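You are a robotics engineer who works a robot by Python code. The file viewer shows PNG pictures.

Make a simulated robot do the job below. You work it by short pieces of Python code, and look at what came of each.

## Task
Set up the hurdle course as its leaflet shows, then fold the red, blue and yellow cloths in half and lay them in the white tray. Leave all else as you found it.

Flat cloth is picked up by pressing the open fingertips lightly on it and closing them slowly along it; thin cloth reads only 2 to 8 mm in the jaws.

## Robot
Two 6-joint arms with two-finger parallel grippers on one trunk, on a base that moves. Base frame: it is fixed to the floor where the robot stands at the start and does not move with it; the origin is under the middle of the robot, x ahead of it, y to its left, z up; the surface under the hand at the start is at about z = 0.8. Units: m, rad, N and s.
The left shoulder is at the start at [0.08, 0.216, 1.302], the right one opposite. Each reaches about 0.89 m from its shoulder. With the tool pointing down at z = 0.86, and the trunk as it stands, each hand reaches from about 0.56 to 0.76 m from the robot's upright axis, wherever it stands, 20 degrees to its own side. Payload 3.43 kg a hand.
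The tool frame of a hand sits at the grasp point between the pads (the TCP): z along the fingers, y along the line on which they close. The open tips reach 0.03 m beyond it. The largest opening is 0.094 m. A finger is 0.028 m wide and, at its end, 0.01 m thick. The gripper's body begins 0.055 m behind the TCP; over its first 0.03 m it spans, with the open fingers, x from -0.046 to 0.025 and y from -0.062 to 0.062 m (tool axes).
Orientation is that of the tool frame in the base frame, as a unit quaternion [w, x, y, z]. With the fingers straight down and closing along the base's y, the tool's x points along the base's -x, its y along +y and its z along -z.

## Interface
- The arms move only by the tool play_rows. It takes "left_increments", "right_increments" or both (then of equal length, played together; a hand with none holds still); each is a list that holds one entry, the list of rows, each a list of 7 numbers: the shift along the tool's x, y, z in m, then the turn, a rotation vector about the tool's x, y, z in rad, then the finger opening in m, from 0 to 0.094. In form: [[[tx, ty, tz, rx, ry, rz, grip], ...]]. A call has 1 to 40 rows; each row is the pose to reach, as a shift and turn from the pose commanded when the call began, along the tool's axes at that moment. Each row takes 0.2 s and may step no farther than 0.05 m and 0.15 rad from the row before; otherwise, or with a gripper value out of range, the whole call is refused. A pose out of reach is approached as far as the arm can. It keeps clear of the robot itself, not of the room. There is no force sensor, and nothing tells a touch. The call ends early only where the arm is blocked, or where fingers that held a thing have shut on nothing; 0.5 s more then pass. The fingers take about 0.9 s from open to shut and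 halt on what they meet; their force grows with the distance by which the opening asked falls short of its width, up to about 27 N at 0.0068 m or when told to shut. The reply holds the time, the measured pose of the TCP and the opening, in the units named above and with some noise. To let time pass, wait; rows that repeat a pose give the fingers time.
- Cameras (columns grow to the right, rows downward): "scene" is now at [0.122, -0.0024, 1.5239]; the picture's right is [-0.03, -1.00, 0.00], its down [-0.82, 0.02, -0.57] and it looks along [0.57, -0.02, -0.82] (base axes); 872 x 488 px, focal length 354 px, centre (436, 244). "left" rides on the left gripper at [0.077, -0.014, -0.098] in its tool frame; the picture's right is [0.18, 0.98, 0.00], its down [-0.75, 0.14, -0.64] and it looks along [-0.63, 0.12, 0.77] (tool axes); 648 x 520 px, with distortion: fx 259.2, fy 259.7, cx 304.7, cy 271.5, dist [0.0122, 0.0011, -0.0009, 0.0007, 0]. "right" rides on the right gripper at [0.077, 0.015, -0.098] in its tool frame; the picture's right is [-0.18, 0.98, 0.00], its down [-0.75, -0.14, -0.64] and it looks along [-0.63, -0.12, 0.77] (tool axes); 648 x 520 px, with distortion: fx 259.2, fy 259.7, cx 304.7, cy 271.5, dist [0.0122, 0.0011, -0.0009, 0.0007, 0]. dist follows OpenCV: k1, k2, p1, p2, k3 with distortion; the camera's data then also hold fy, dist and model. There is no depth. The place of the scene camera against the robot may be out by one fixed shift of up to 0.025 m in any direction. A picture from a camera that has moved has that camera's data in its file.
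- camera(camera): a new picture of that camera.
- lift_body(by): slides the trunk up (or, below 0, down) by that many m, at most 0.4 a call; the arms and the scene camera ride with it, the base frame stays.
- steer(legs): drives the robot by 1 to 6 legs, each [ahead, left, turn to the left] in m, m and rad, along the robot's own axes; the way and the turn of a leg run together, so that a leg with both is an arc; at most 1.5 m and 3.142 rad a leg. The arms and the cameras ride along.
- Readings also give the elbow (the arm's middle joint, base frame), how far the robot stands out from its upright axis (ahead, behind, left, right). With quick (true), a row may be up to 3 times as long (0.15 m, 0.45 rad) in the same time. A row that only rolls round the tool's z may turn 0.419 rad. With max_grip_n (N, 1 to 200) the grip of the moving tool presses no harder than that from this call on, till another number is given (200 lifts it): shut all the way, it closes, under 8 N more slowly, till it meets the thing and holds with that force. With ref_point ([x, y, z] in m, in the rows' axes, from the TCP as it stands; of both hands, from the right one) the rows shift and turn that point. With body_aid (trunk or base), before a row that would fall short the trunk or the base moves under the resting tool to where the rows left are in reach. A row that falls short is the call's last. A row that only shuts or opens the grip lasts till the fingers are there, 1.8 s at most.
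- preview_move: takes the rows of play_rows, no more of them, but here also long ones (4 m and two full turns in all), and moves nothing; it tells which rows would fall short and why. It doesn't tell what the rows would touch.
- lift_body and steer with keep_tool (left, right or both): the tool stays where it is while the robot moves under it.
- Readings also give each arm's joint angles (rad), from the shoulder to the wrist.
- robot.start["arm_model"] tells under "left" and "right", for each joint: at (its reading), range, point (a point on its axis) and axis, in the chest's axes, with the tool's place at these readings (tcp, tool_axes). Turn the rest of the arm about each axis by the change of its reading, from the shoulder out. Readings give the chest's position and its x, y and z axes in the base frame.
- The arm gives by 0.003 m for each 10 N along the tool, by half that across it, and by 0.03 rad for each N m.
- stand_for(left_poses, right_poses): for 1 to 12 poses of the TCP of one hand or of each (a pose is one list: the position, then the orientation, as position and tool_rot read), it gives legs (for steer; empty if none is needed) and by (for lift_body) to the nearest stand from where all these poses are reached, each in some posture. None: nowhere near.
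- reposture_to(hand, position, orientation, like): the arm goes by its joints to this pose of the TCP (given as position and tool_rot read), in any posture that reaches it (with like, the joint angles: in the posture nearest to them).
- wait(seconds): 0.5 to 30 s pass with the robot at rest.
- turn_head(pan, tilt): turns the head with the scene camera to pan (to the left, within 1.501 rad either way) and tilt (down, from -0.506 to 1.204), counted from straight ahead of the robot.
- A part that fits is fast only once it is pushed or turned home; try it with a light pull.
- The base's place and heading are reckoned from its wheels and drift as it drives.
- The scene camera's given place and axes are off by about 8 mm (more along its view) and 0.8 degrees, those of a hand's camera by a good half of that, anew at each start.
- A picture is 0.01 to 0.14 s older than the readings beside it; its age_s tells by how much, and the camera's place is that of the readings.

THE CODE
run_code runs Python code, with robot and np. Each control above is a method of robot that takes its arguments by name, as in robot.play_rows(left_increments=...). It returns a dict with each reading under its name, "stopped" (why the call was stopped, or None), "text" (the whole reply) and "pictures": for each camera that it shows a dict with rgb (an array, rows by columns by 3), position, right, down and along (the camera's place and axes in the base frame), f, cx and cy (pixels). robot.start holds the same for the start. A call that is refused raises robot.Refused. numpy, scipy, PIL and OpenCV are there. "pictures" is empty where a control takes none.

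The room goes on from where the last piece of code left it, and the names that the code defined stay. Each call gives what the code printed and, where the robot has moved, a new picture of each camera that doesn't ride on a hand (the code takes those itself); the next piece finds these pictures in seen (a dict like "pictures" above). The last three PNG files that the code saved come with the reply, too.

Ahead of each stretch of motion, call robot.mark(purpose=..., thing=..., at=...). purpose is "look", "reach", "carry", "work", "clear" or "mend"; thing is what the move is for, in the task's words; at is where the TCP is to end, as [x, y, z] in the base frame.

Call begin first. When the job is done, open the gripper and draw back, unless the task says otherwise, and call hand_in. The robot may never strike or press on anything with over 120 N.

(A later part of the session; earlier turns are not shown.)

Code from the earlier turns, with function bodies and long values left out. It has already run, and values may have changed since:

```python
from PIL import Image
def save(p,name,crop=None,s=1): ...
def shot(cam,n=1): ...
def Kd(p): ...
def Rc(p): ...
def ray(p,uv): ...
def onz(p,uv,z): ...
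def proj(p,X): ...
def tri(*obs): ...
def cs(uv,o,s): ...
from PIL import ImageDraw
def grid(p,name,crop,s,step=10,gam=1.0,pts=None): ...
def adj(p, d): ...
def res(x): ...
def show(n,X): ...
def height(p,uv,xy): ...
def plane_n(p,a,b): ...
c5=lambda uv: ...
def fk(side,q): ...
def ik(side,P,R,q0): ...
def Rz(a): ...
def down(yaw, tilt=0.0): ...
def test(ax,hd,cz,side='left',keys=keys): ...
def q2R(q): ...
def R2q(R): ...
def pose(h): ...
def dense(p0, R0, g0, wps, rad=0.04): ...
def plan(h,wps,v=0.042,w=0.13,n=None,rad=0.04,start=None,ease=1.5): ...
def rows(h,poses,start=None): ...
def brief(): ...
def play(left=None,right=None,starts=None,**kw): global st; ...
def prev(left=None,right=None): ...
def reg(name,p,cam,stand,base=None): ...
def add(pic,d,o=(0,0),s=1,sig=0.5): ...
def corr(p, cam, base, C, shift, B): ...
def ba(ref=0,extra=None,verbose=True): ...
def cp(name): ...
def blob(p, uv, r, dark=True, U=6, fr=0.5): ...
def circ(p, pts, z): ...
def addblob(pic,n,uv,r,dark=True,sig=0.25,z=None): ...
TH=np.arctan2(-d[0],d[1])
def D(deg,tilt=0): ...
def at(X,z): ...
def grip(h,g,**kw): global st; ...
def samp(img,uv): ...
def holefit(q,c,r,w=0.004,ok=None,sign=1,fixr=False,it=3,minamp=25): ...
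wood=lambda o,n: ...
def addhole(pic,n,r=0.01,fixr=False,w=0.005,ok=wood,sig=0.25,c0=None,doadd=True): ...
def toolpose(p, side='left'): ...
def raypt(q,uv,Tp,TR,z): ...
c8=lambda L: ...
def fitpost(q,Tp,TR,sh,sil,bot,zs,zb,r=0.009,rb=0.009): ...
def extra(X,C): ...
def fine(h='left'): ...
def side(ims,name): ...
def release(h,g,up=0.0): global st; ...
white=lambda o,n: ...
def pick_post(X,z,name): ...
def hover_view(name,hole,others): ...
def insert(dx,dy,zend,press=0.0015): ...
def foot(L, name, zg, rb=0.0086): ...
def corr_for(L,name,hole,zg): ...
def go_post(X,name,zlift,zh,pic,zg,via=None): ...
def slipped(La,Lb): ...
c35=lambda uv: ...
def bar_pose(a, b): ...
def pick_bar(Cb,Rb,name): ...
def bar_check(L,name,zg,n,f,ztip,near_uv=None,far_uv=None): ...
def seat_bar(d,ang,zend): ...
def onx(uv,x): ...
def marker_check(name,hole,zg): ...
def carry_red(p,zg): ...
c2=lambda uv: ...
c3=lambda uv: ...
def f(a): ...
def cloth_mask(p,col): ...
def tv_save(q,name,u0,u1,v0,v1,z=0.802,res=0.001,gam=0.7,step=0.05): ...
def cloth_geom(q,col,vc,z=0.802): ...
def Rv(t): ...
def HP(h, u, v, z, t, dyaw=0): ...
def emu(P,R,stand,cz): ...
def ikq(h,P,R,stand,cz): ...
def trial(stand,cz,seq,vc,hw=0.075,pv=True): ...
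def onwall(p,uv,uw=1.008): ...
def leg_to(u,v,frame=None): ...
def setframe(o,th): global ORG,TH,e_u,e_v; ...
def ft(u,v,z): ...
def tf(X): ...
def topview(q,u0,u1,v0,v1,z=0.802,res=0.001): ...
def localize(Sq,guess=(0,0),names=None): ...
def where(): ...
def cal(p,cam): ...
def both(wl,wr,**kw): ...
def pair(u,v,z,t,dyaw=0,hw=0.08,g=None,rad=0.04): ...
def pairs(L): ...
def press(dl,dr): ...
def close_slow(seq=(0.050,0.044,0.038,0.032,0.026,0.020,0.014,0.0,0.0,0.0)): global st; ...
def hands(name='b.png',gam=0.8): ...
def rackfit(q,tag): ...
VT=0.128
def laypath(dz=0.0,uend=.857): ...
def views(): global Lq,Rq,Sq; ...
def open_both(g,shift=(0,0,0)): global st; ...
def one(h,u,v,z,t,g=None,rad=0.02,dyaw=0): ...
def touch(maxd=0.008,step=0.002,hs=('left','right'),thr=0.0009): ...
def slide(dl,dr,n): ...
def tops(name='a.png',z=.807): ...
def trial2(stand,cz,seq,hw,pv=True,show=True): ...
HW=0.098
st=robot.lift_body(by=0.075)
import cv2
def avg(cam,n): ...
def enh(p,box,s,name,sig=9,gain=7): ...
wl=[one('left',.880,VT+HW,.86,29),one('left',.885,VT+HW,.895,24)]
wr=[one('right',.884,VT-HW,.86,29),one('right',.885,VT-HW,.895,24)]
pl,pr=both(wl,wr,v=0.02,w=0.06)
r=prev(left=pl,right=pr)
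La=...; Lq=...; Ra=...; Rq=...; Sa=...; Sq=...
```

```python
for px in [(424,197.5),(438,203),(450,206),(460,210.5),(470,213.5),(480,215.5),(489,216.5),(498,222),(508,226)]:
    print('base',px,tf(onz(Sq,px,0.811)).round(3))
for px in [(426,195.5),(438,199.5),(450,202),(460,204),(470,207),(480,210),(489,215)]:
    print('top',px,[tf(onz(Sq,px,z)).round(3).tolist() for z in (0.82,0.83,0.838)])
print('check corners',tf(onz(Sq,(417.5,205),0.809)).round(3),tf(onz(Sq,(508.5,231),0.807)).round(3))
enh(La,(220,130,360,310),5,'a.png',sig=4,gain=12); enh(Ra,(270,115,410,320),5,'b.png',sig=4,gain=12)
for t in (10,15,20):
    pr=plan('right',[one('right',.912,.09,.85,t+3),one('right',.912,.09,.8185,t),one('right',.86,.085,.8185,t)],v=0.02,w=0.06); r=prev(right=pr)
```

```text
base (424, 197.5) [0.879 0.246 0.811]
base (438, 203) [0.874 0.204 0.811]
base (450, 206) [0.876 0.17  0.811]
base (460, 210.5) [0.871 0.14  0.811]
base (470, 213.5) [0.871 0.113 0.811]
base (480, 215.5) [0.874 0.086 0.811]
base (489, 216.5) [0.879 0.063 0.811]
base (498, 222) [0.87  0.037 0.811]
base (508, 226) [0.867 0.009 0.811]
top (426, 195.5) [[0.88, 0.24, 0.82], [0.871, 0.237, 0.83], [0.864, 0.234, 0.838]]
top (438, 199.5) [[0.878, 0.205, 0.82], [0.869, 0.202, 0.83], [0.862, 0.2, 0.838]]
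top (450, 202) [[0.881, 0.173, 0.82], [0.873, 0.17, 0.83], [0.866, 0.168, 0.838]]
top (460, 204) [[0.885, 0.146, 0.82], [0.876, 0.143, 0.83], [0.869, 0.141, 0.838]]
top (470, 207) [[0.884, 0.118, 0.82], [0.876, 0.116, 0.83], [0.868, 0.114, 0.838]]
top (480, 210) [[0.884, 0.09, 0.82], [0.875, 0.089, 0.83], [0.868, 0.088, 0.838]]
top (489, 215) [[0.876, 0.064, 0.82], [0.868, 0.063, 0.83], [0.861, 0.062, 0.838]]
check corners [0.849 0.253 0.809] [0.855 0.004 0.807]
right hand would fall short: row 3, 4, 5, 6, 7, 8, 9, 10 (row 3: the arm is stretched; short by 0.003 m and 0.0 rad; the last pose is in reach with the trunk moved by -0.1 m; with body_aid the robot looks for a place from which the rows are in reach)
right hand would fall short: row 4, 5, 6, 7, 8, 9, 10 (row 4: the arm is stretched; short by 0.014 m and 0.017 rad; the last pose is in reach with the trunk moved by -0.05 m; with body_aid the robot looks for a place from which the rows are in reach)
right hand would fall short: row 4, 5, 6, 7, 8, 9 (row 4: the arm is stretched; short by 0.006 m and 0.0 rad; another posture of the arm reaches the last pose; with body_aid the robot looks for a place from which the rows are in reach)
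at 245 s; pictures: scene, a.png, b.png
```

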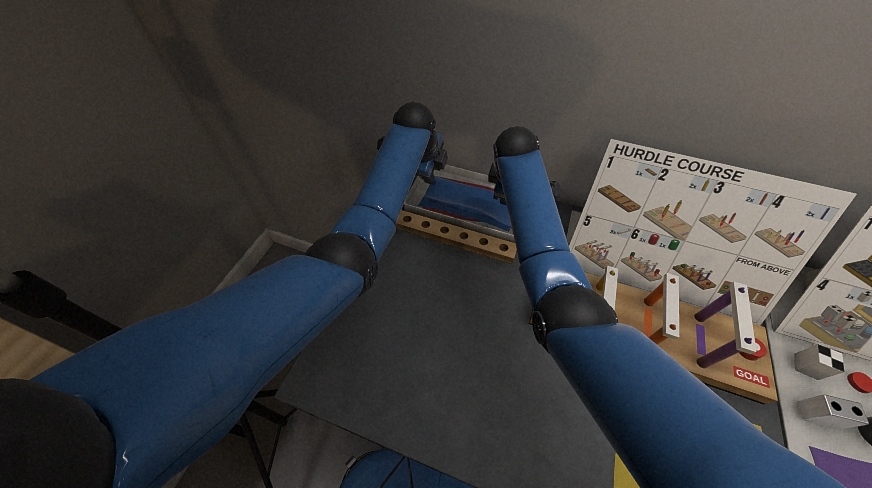

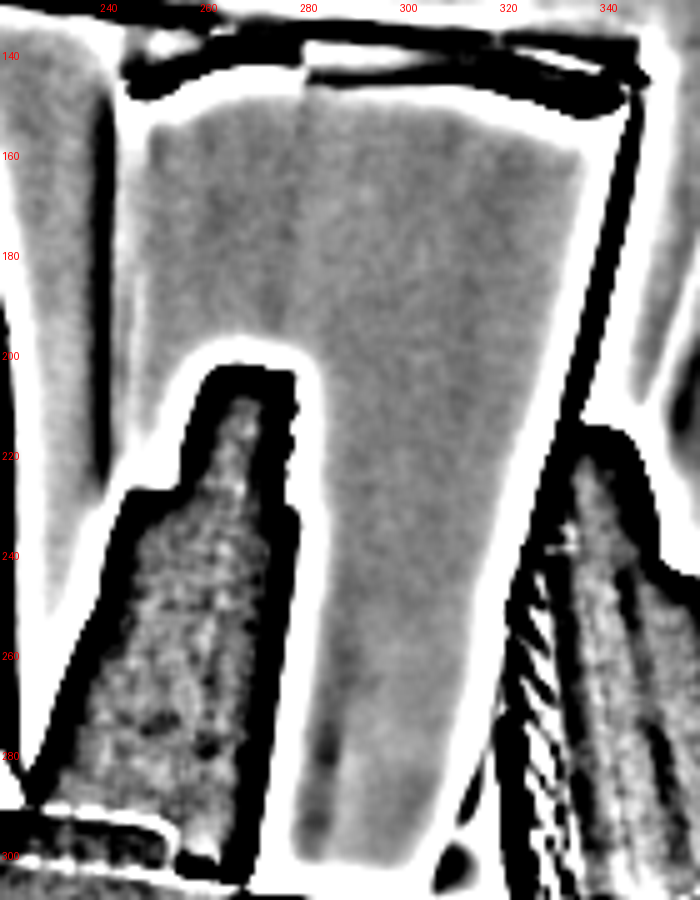

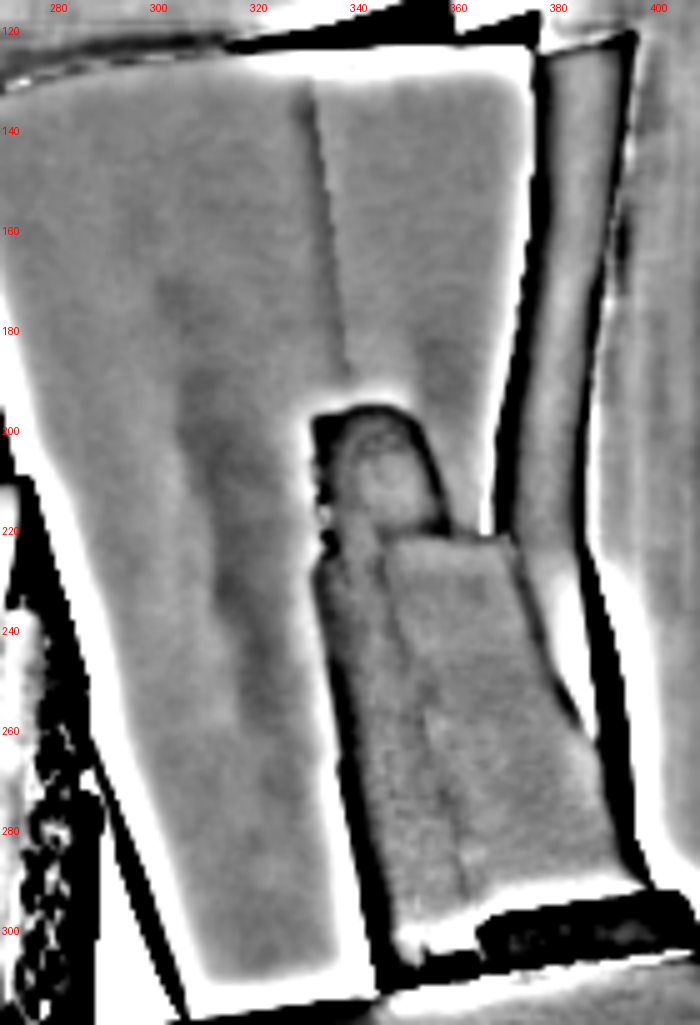

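```python
robot.mark(purpose='mend',thing='blue cloth',at=[float(x) for x in HP('right',.878,.10,.818,23)[0]])
wl=[one('left',.888,.305,.895,25,0.0)]
wr=[one('right',.905,.075,.872,27,0.008),one('right',.914,.10,.84,28,0.0,0.012),one('right',.912,.10,.818,28,0.0,0.004)]
pl=plan('left',wl,v=0.03); pr=plan('right',wr,v=0.018,w=0.06)
pl=pl+[pl[-1]]*(len(pr)-len(pl))
print(len(pl),len(pr)); 
# distance between the hands along v
print([round(float(tf(a[0])[1]-tf(b[0])[1]),3) for a,b in zip(pl,pr)])
r=prev(left=pl,right=pr)
def look(boxL=(200,100,420,330),boxR=(200,100,420,330),z=.812):
    global La,Ra,Sa,Lq,Rq,Sq
    La,Ra,Sa=avg('left',6),avg('right',6),avg('scene',12)
    Lq,Rq,Sq=cal(La,'left'),cal(Ra,'right'),cal(Sa,'scene')
    side([grid(Lq,None,boxL,3.4,20,0.7),grid(Rq,None,boxR,3.4,20,0.7)],'b.png')
    grid(Sq,'c.png',(405,165,525,245),10,10,0.55)
    tops(z=z)
if 'fall short' not in r['text']:
    play(left=pl,right=pr); look()
```

```text
8 8
[0.197, 0.204, 0.212, 0.221, 0.217, 0.207, 0.205, 0.205]
right hand would fall short: row 5, 6, 7, 8 (row 5: the arm is stretched; short by 0.01 m and 0.0 rad; the last pose is in reach with the trunk moved by -0.1 m; with body_aid the robot looks for a place from which the rows are in reach)
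at 245 s; pictures: scene
```

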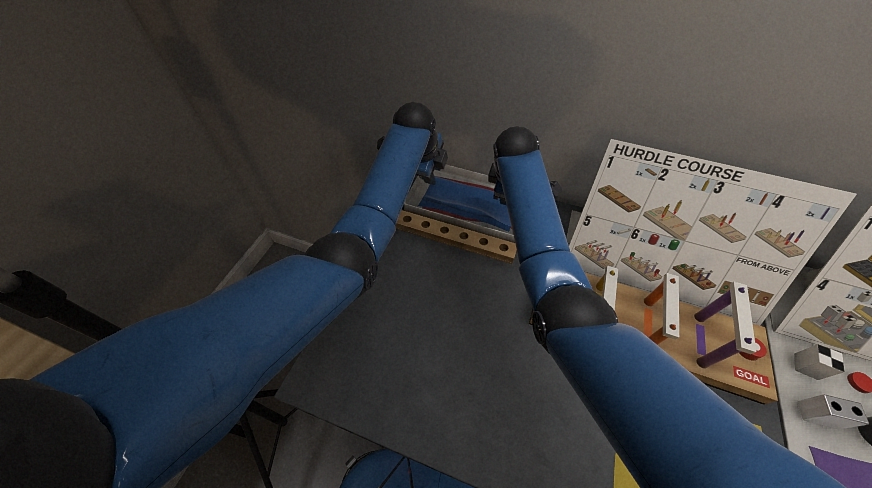

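```python
import io,contextlib
def ok(**k):
    a={h+'_increments':[rows(h,ps)] for h,ps in k.items() if ps is not None}
    r=robot.preview_move(**a); return 'fall short' not in r['text']
for v_ in (0.085,0.10):
  for u_ in (0.908,0.89,0.87,0.855):
    res=[]
    for t in (12,16,20,24,28,32,36,40):
        P_,R_=HP('right',u_,v_,.818,t)
        if ok(right=[(P_,R_,0.0)]): res.append(t)
    print(v_,u_,res)
for v_ in (0.17,0.226):
  for u_ in (0.908,0.87):
    res=[]
    for t in (12,16,20,24,28,32,36,40):
        P_,R_=HP('left',u_,v_,.818,t)
        if ok(left=[(P_,R_,0.0)]): res.append(t)
    print('L',v_,u_,res)
print(st['right_elbow'] if 'right_elbow' in st else [k for k in st.keys()])
```

```text
0.085 0.908 [40]
0.085 0.89 [32, 36, 40]
0.085 0.87 [24, 28, 32, 36, 40]
0.085 0.855 [20, 24, 28, 32, 36, 40]
0.1 0.908 []
0.1 0.89 [36, 40]
0.1 0.87 [28, 32, 36, 40]
0.1 0.855 [24, 28, 32, 36, 40]
L 0.17 0.908 [28, 32, 36, 40]
L 0.17 0.87 [16, 20, 24, 28, 32, 36, 40]
L 0.226 0.908 [28, 32, 36, 40]
L 0.226 0.87 [16, 20, 24, 28, 32, 36, 40]
[0.517, -0.006, 1.093]
at 245 s; pictures: scene
```

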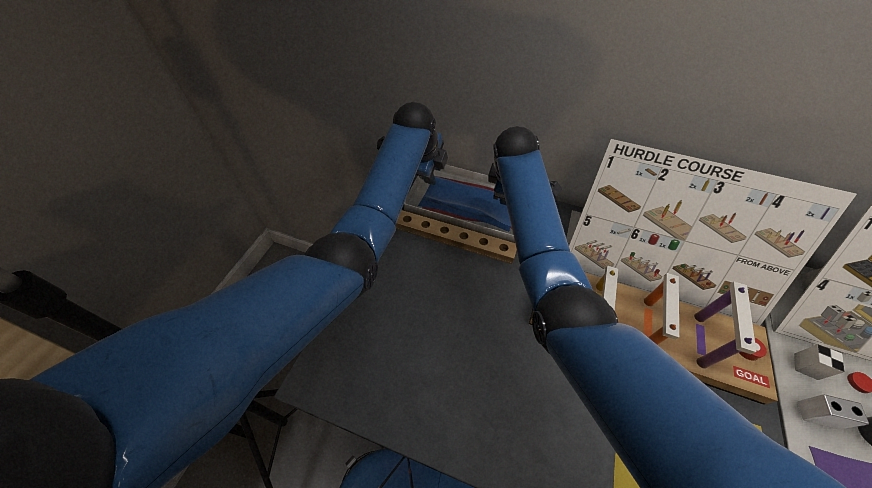

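```python
print(robot.start['chest position'], st['chest position'])
b=st['robot x, y, heading']; stand=(*tf([b[0],b[1],0])[:2], np.degrees(b[2]-TH))
print(stand)
```

```text
[0.0004, 0.0002, 1.3022] [0.1485, -0.0135, 1.3243]
(np.float64(0.14768007861901114), np.float64(-0.048498019425456895), np.float64(9.42879746128617))
at 245 s; pictures: none, as the robot has not moved
```

```python
cz=1.235
for h,vs in (('right',(0.10,0.03)),('left',(0.226,))):
  for v_ in vs:
    for u_ in (0.91,0.88,0.855):
        res=[]
        for t in (8,12,16,20,24,28,32):
            P_,R_=HP(h,u_,v_,.818,t)
            if ok(**{h:[(*emu(P_,R_,stand,cz),0.0)]}): res.append(t)
        P_,R_=HP(h,u_,v_,.818,20)
        print(h,v_,u_,res,ikq(h,P_,R_,stand,cz))
```

```text
right 0.1 0.91 [28, 32] (array([-0.38,  1.18,  0.  ,  0.22, -0.2 , -1.09, -0.96]), np.float64(0.009), array([ 0.56, -0.07,  1.13]))
right 0.1 0.88 [20, 24, 28, 32] (array([-0.41,  0.98,  0.  ,  0.62, -0.19, -1.31, -0.97]), np.float64(0.0), array([ 0.53, -0.07,  1.07]))
right 0.1 0.855 [12, 16, 20, 24, 28, 32] (array([-0.43,  0.87,  0.  ,  0.85, -0.2 , -1.43, -0.97]), np.float64(0.0), array([ 0.51, -0.08,  1.03]))
right 0.03 0.91 [16, 20, 24, 28, 32] (array([-0.29,  0.93,  0.  ,  0.72, -0.16, -1.34, -1.1 ]), np.float64(0.0), array([ 0.54, -0.11,  1.05]))
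right 0.03 0.88 [8, 12, 16, 20, 24, 28, 32] (array([-0.31,  0.81,  0.  ,  0.97, -0.16, -1.46, -1.1 ]), np.float64(0.0), array([ 0.52, -0.12,  1.01]))
right 0.03 0.855 [8, 12, 16, 20, 24, 28, 32] (array([-0.33,  0.72,  0.  ,  1.12, -0.16, -1.54, -1.09]), np.float64(0.0), array([ 0.5 , -0.12,  0.99]))
left 0.226 0.91 [16, 20, 24, 28, 32] (array([-0.09,  0.98,  0.  ,  0.63,  0.03, -1.26, -1.65]), np.float64(0.0), array([0.51, 0.2 , 1.06]))
left 0.226 0.88 [8, 12, 16, 20, 24, 28, 32] (array([-0.08,  0.83,  0.  ,  0.93,  0.03, -1.41, -1.65]), np.float64(0.0), array([0.48, 0.2 , 1.02]))
left 0.226 0.855 [8, 12, 16, 20, 24, 28, 32] (array([-0.08,  0.73,  0.  ,  1.11,  0.03, -1.49, -1.65]), np.float64(0.0), array([0.46, 0.2 , 0.99]))
at 245 s; pictures: scene
```

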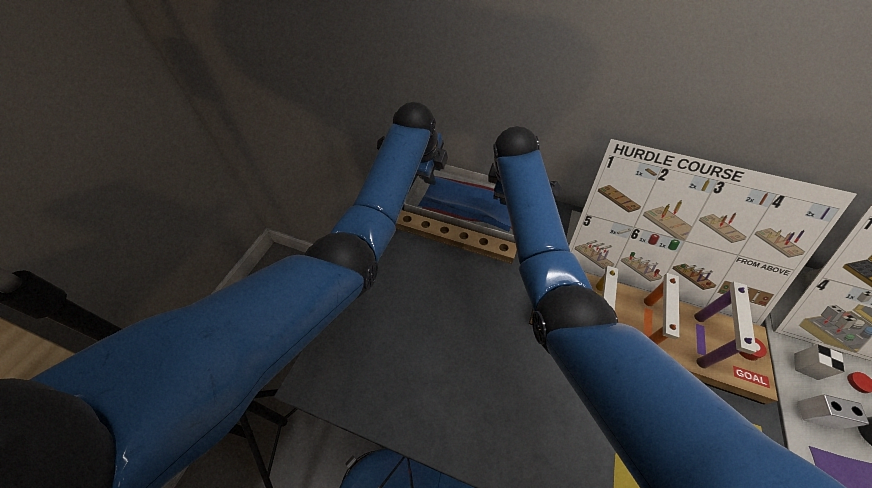

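```python
robot.mark(purpose='mend',thing='blue cloth',at=[float(x) for x in HP('right',.878,.095,.818,22)[0]])
st=robot.lift_body(by=-0.09,keep_tool='both'); brief()
wl=[one('left',.888,.30,.895,22,0.0)]
wr=[one('right',.903,.07,.872,26,0.008),one('right',.912,.095,.84,28,0.0,0.012),one('right',.910,.095,.818,28,0.0,0.004)]
pl=plan('left',wl,v=0.03); pr=plan('right',wr,v=0.018,w=0.06)
pl=pl+[pl[-1]]*(len(pr)-len(pl))
print([round(float(tf(a[0])[1]-tf(b[0])[1]),3) for a,b in zip(pl,pr)])
if st['stopped'] is None and ok(left=pl,right=pr):
    play(left=pl,right=pr); look()
else: prev(left=pl,right=pr)
```

```text
t 246.8 stopped None chest z 1.2359 base [0.1516, -0.0133, 0.376]
  left [0.8034 0.4068 0.9232] tf [0.8731 0.2255 0.9232] w 0.0284 q [-0.079, 0.841, 0.0, 1.129, 0.031, -1.55, -1.637]
  right [0.8447 0.2161 0.9231] tf [0.8735 0.0303 0.9231] w 0.0286 q [-0.325, 0.838, 0.0, 1.133, -0.19, -1.595, -1.133]
[0.2, 0.214, 0.229, 0.226, 0.216, 0.207, 0.205, 0.205]
left 8 rows; err mm [-0.   0.3 -0.2] rot [ 0.002  0.004 -0.002] w 0.0 stopped None cz 1.2359
right 8 rows; err mm [-0.4  0.5 -0.4] rot [-0.001  0.006  0.   ] w 0.0 stopped None cz 1.2359
at 249 s; pictures: scene, b.png, c.png, a.png
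```

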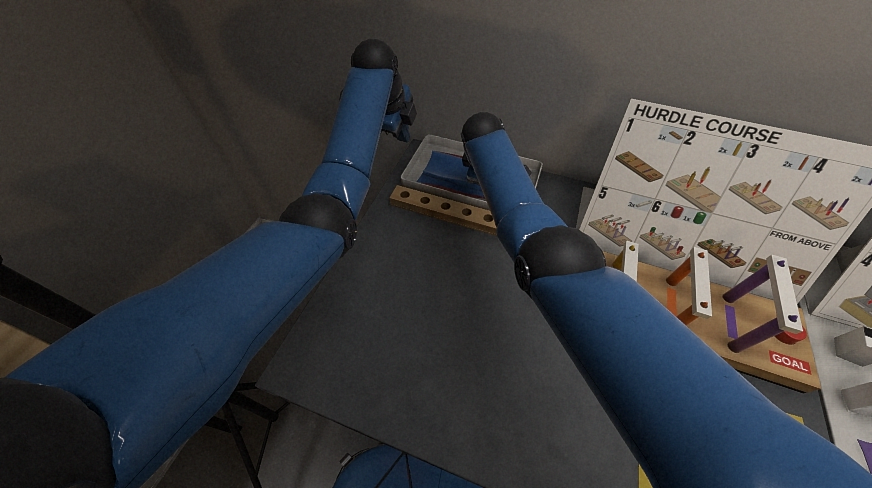

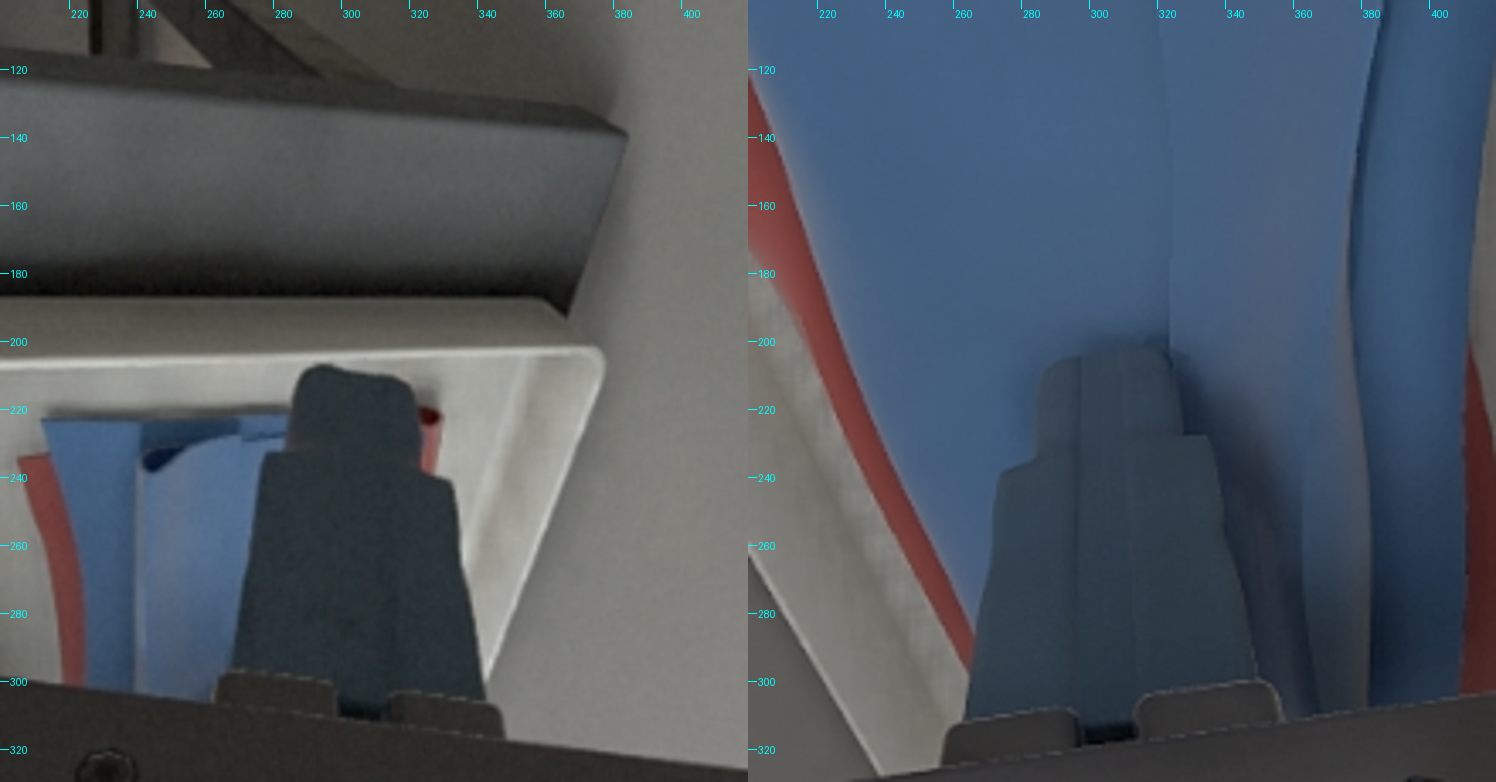

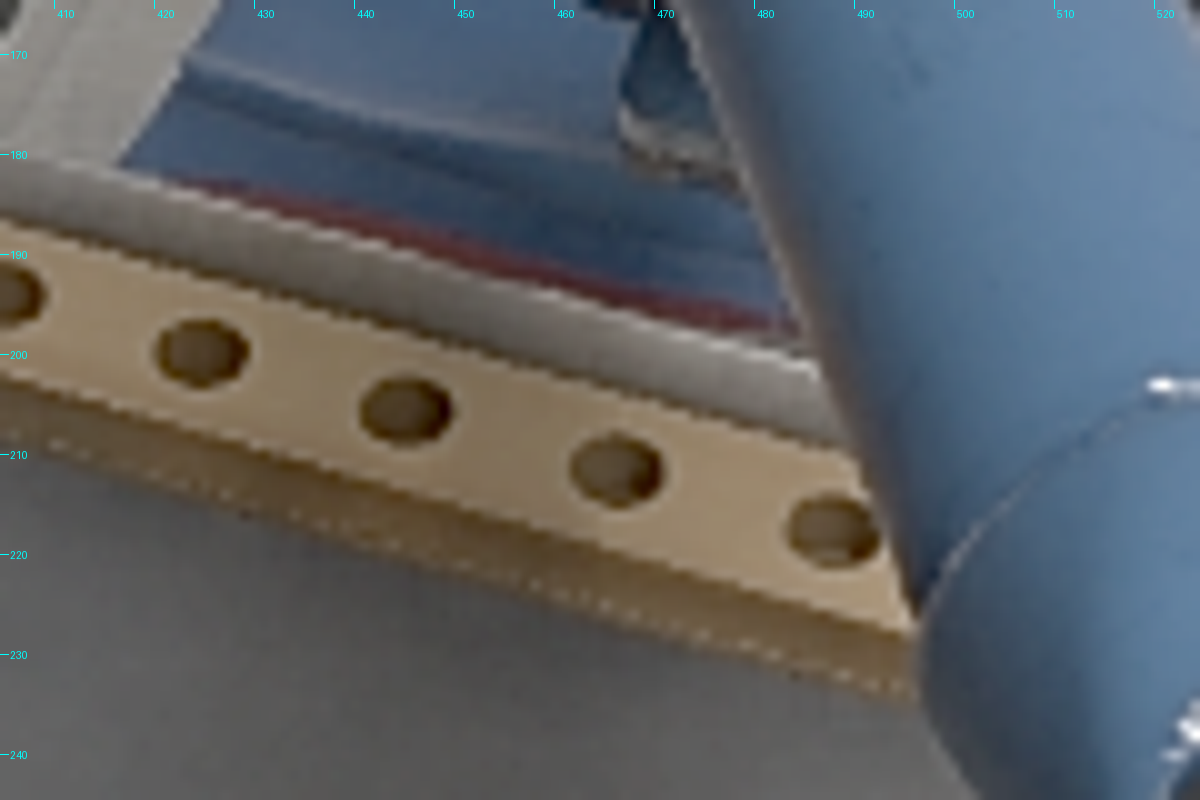

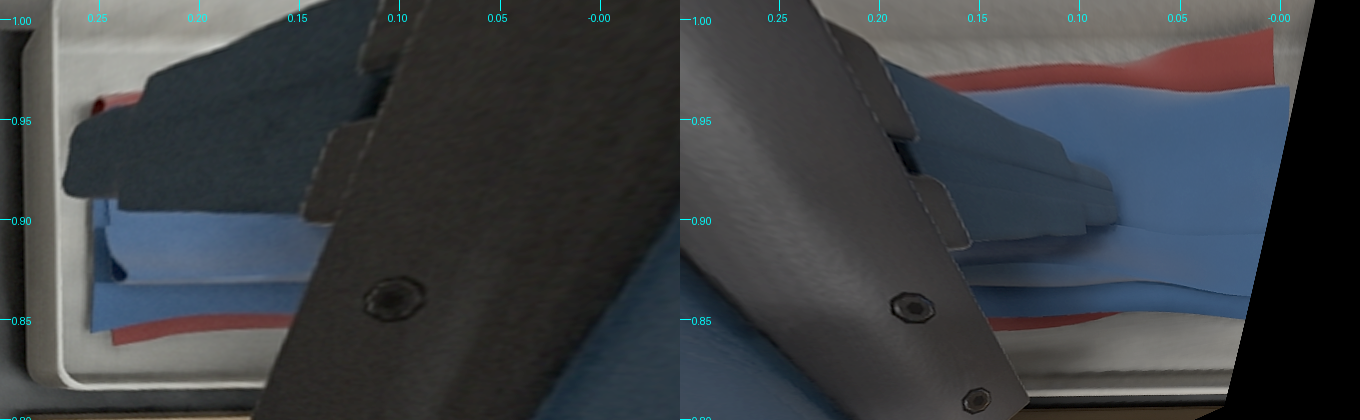

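```python
def look(boxL=(200,100,420,330),boxR=(240,100,460,330),z=.812):
    global La,Ra,Sa,Lq,Rq,Sq
    La,Ra,Sa=avg('left',6),avg('right',6),avg('scene',12)
    Lq,Rq,Sq=cal(La,'left'),cal(Ra,'right'),cal(Sa,'scene')
    side([grid(Lq,None,boxL,3.4,20,0.7),grid(Rq,None,boxR,3.4,20,0.7)],'b.png')
    c=np.array(proj(Sq,ft(.90,.128,.81))).ravel()[:2].astype(int)
    grid(Sq,'c.png',(int(c[0]-65),int(c[1]-35),int(c[0]+65),int(c[1]+45)),9,10,0.55)
    tops(z=z)
pr=plan('right',[one('right',.884,.095,.8172,22,0.0)],v=0.006,w=0.06,ease=1)
if ok(right=pr): play(right=pr); look()
```

```text
right 5 rows; err mm [-0.   0.  -0.8] rot [-0.003 -0.006 -0.001] w 0.0 stopped None cz 1.2359
at 250 s; pictures: scene, b.png, c.png, a.png
```

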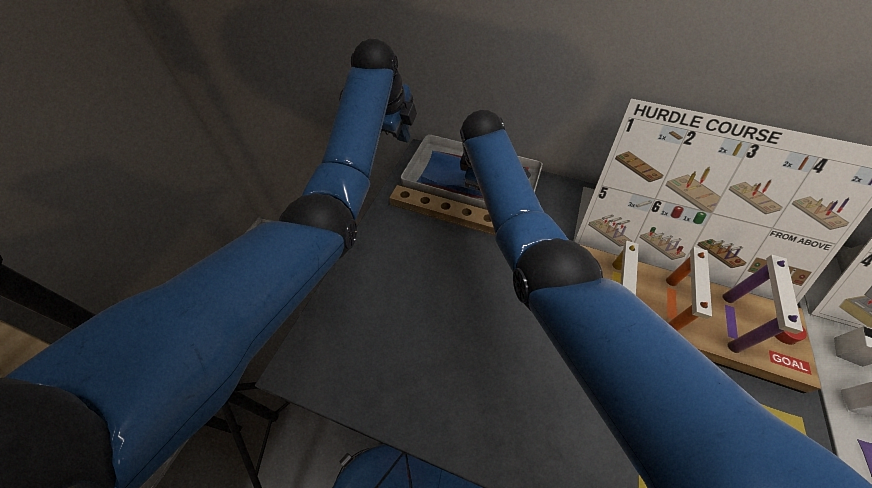

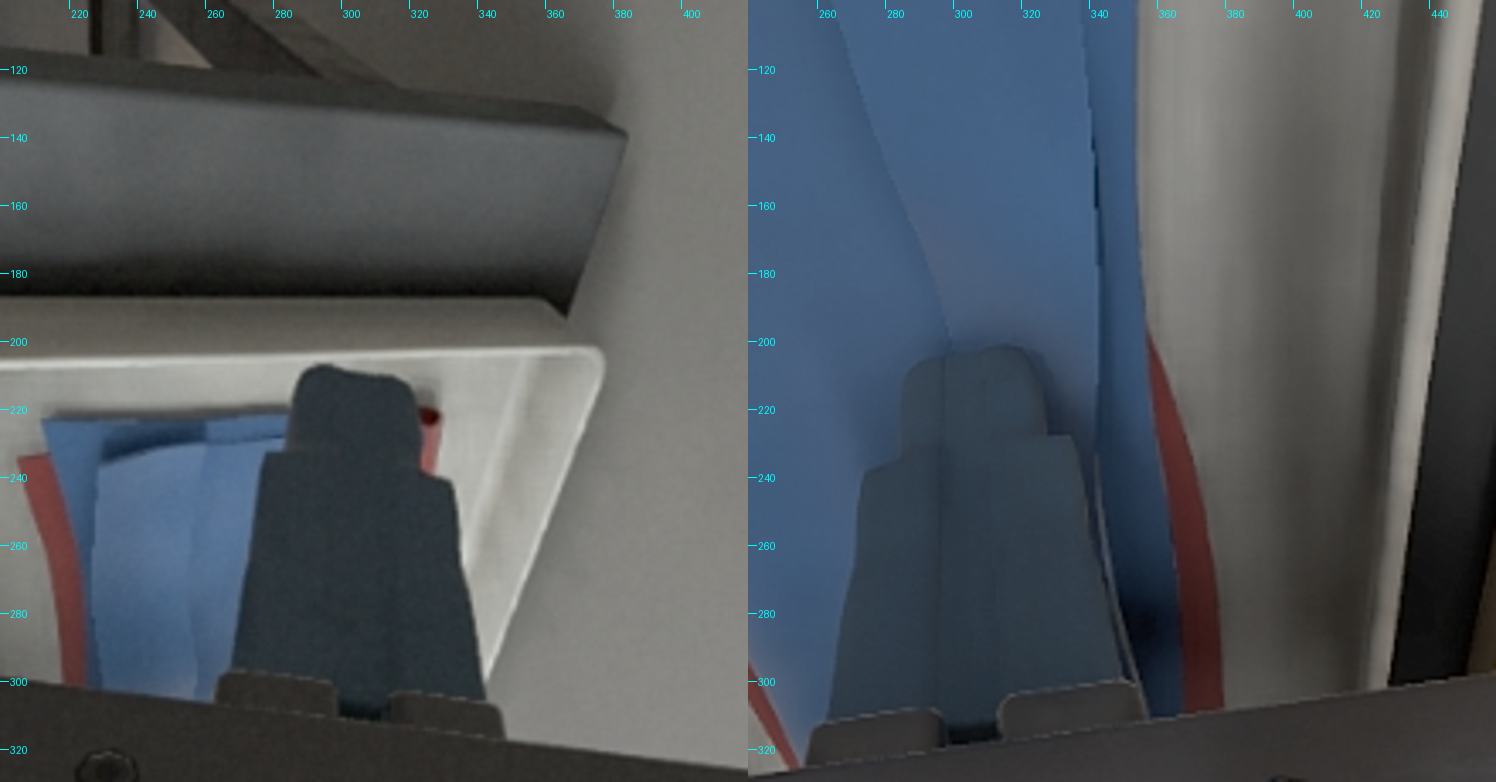

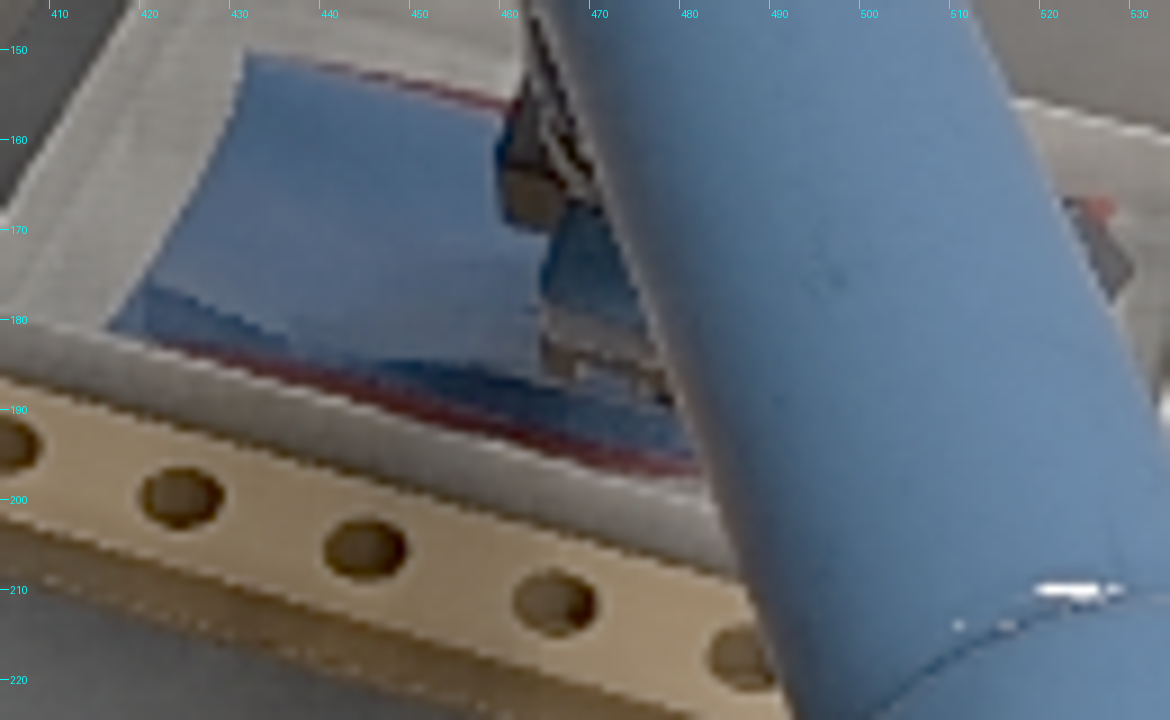

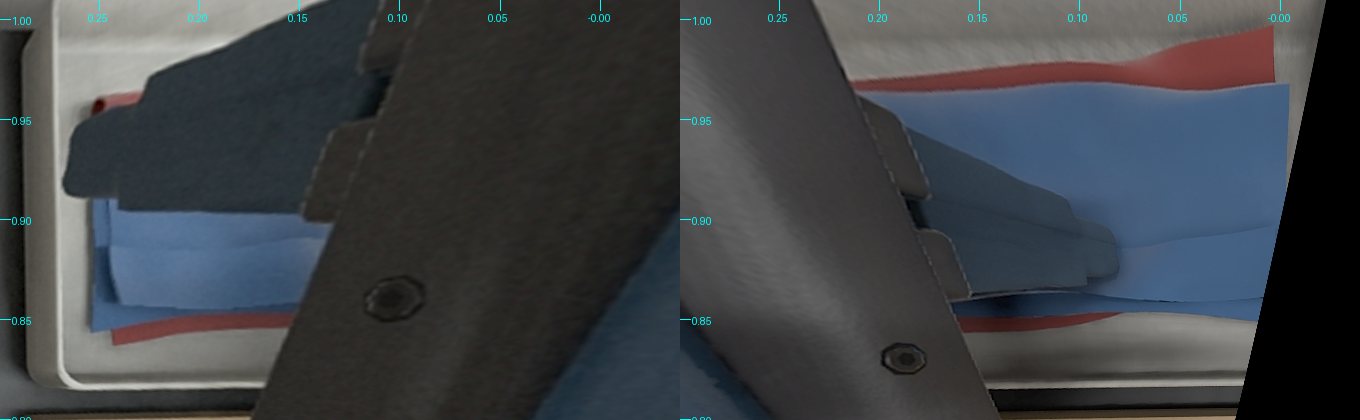

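```python
pr=plan('right',[one('right',.872,.095,.8166,19,0.0)],v=0.005,w=0.06,ease=1)
if ok(right=pr): play(right=pr); look()
```

```text
right 4 rows; err mm [ 0.5 -0.5 -0.2] rot [ 0.006  0.002 -0.001] w 0.0 stopped None cz 1.2359
at 252 s; pictures: scene, b.png, c.png, a.png
```

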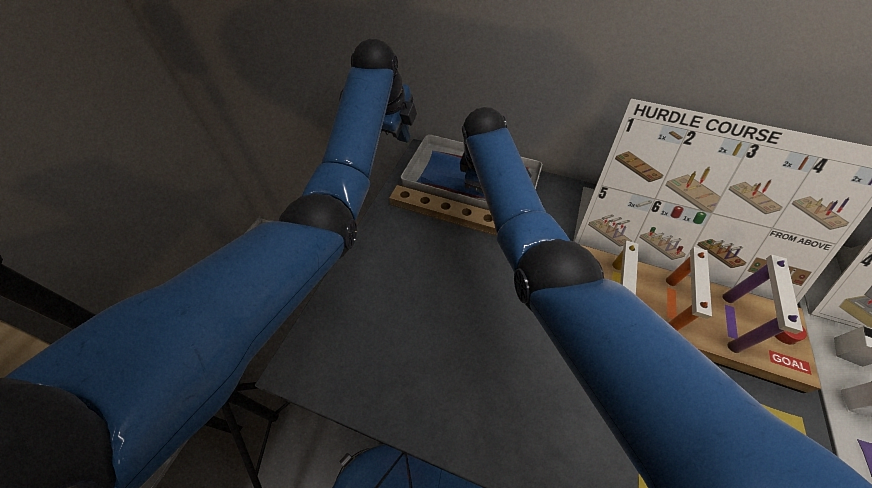

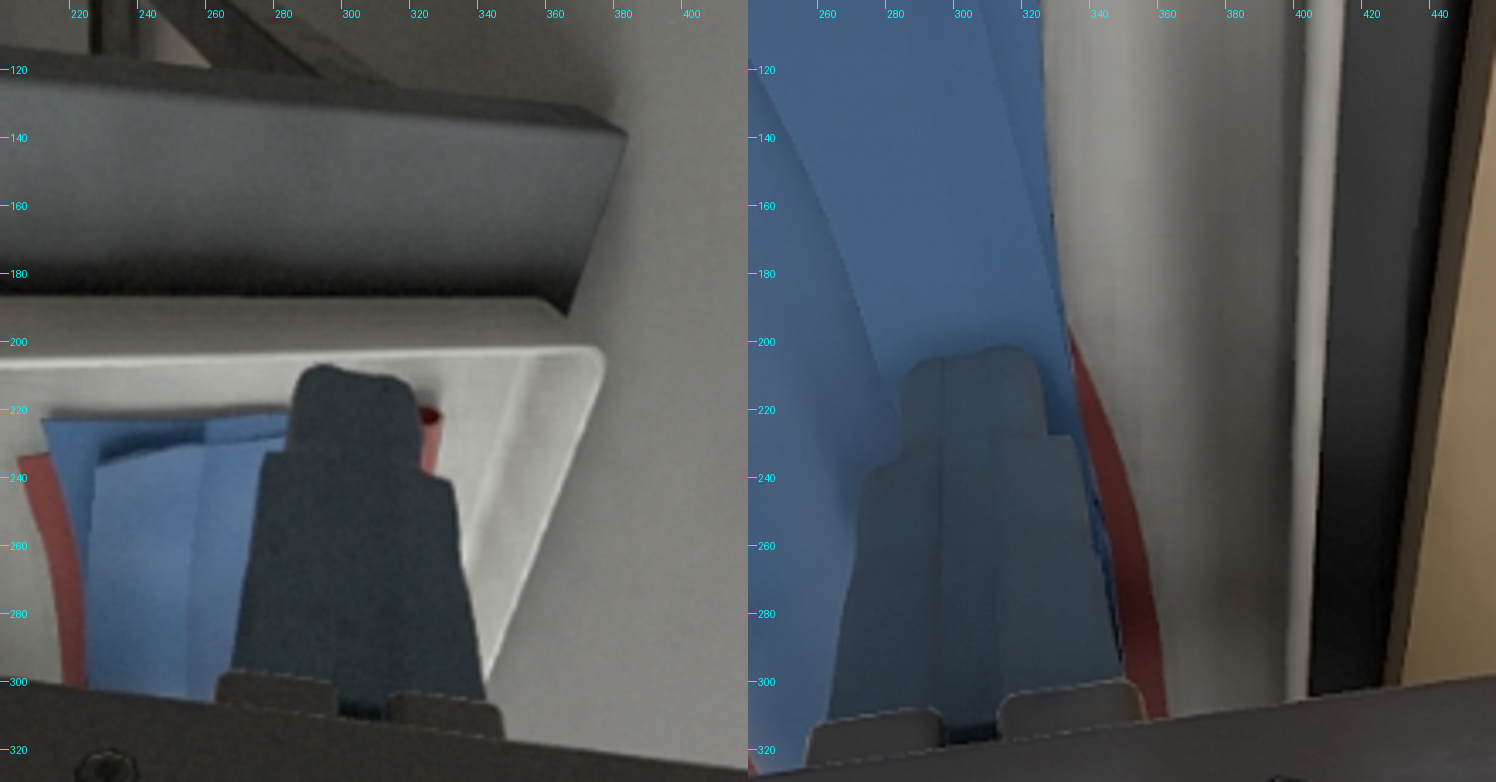

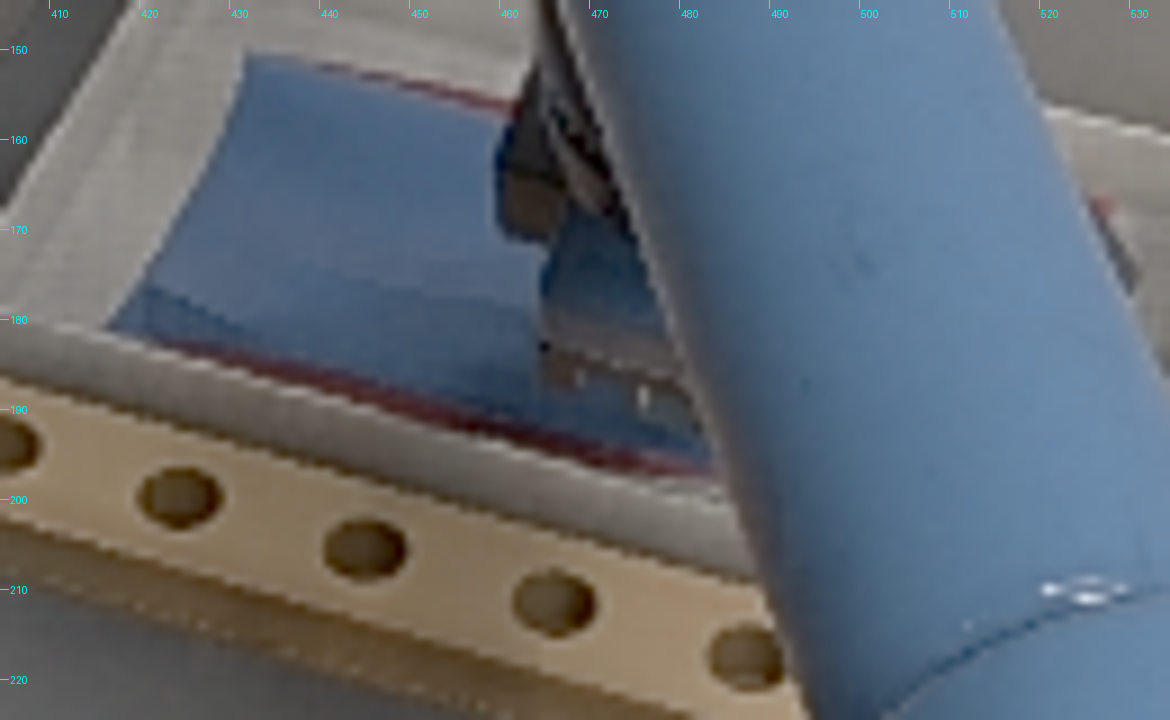

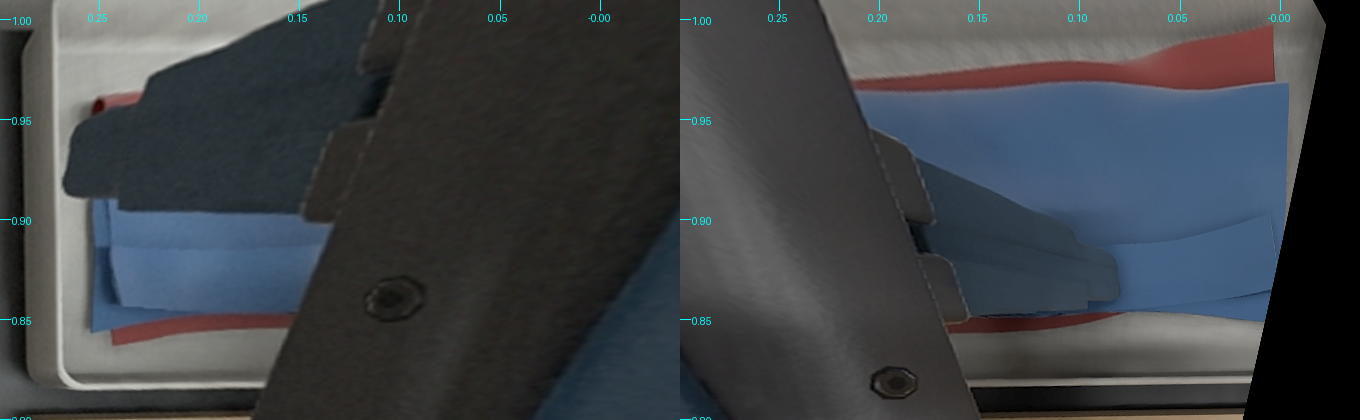

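```python
pr=plan('right',[one('right',.880,.095,.8215,21,0.0,0.003),one('right',.891,.095,.8205,22,0.0,0.002),one('right',.891,.095,.8148,22,0.0,0.0005),one('right',.884,.095,.8148,21,0.0)],v=0.005,w=0.06,ease=1)
print(len(pr))
def zoomR(name='a.png'):
    side([tv_save(Rq,None,.82,.98,-.02,.16,z=.812,res=0.0002,step=0.01)],name)
if ok(right=pr): play(right=pr); look()
```

```text
7
right 7 rows; err mm [-0.4  0.6  0.7] rot [-0.007 -0.    -0.001] w 0.0 stopped None cz 1.2359
at 253 s; pictures: scene, b.png, c.png, a.png
```

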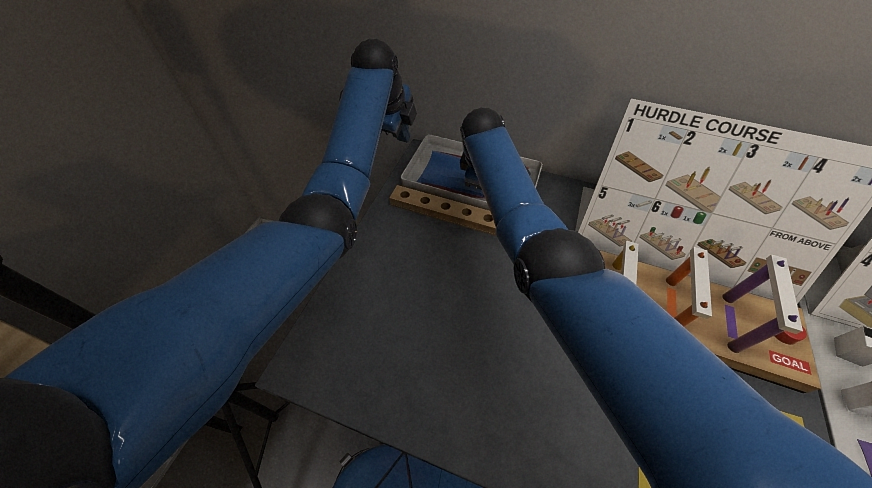

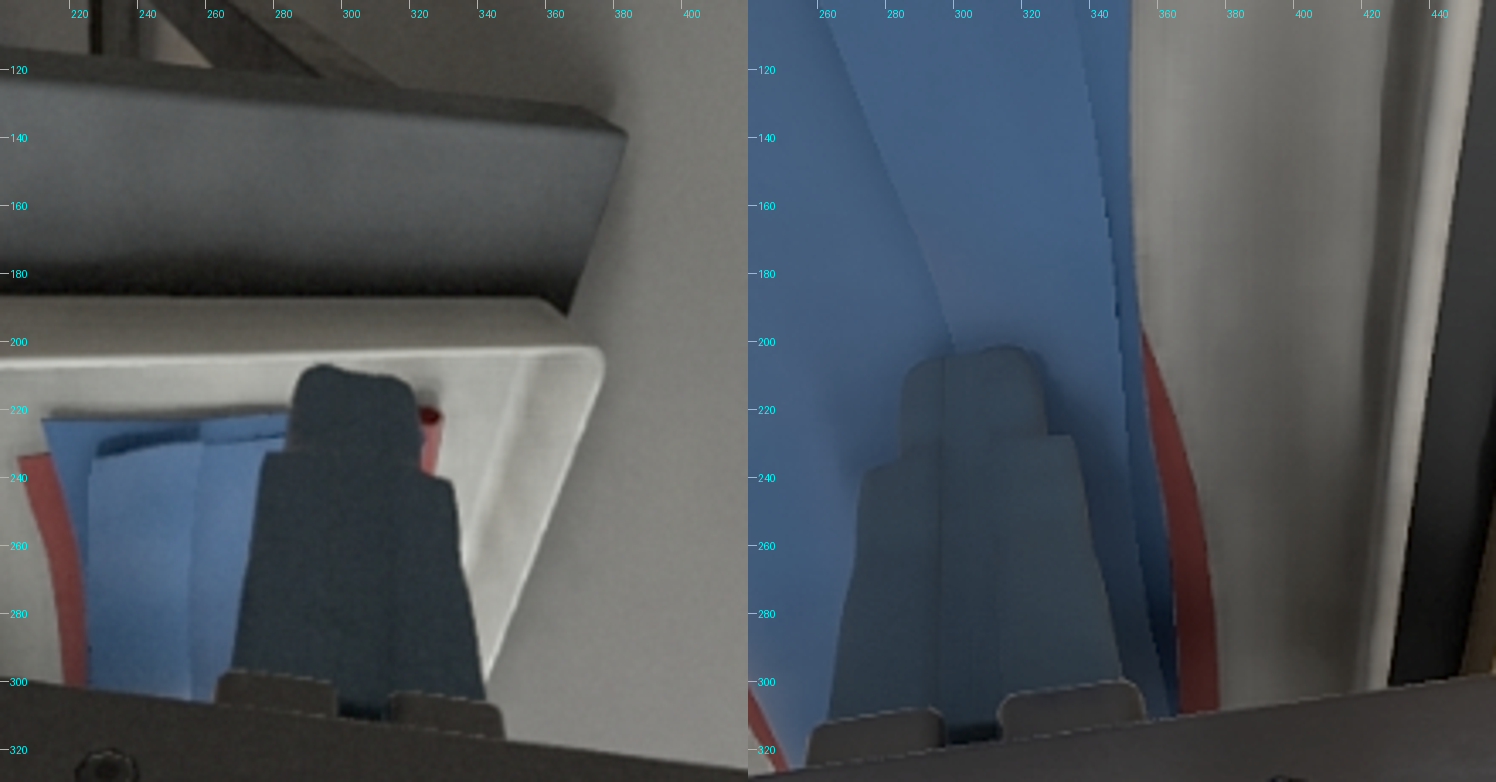

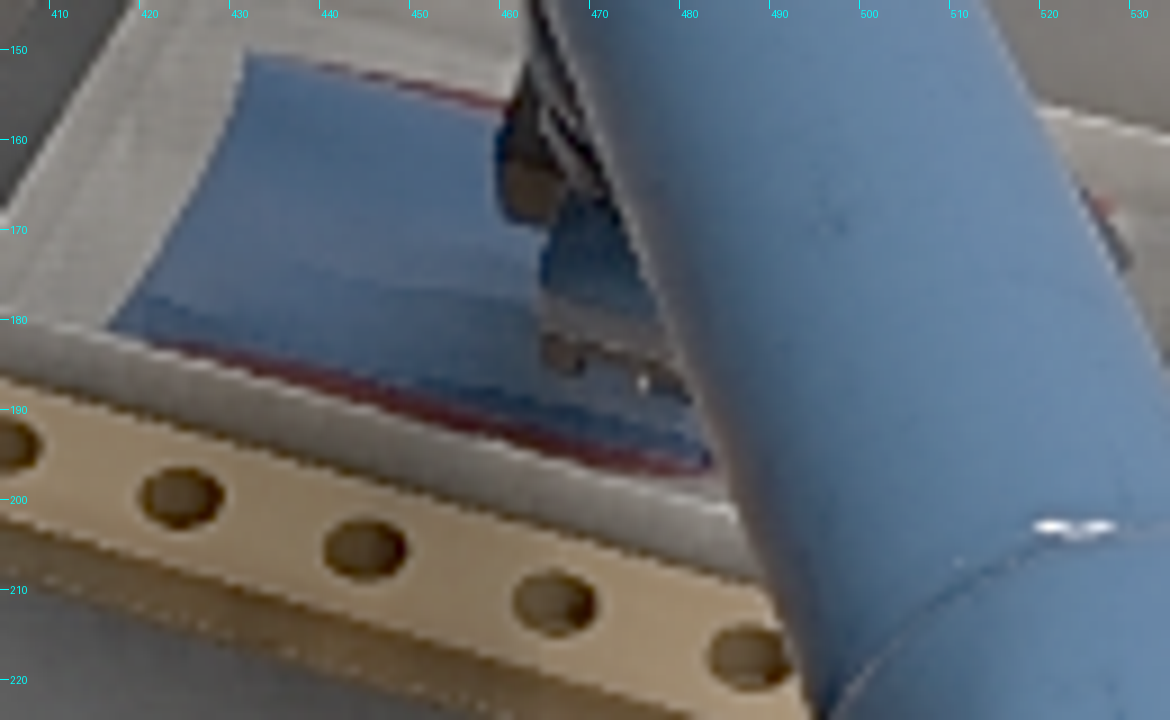

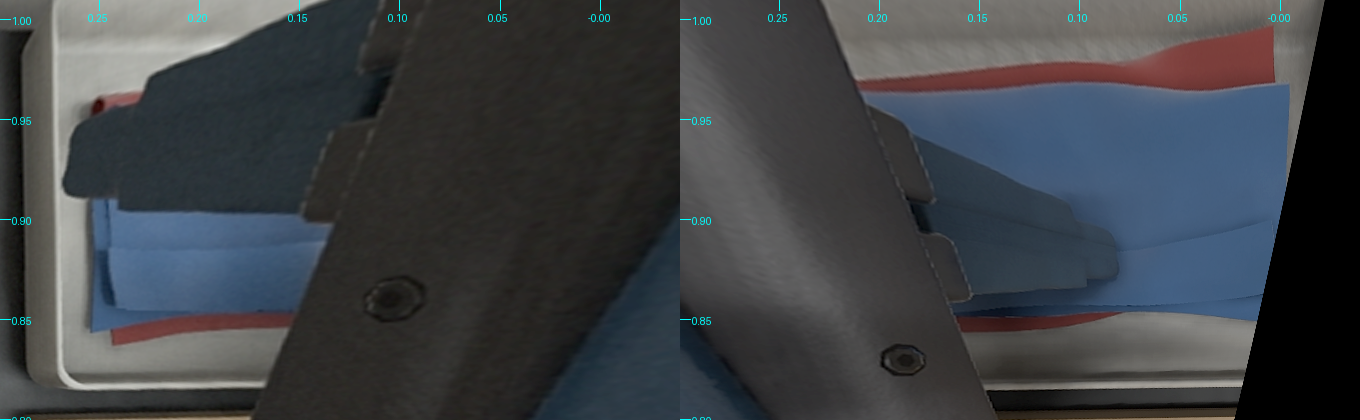

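```python
pr=plan('right',[one('right',.883,.095,.8138,21,0.0,0.0005),one('right',.874,.095,.8138,20,0.0)],v=0.004,w=0.06,ease=1)
print(len(pr))
if ok(right=pr): play(right=pr); look()
```

```text
4
right 4 rows; err mm [ 0.1 -0.5  0.4] rot [ 0.007 -0.001  0.   ] w 0.0 stopped None cz 1.2359
at 255 s; pictures: scene, b.png, c.png, a.png
```

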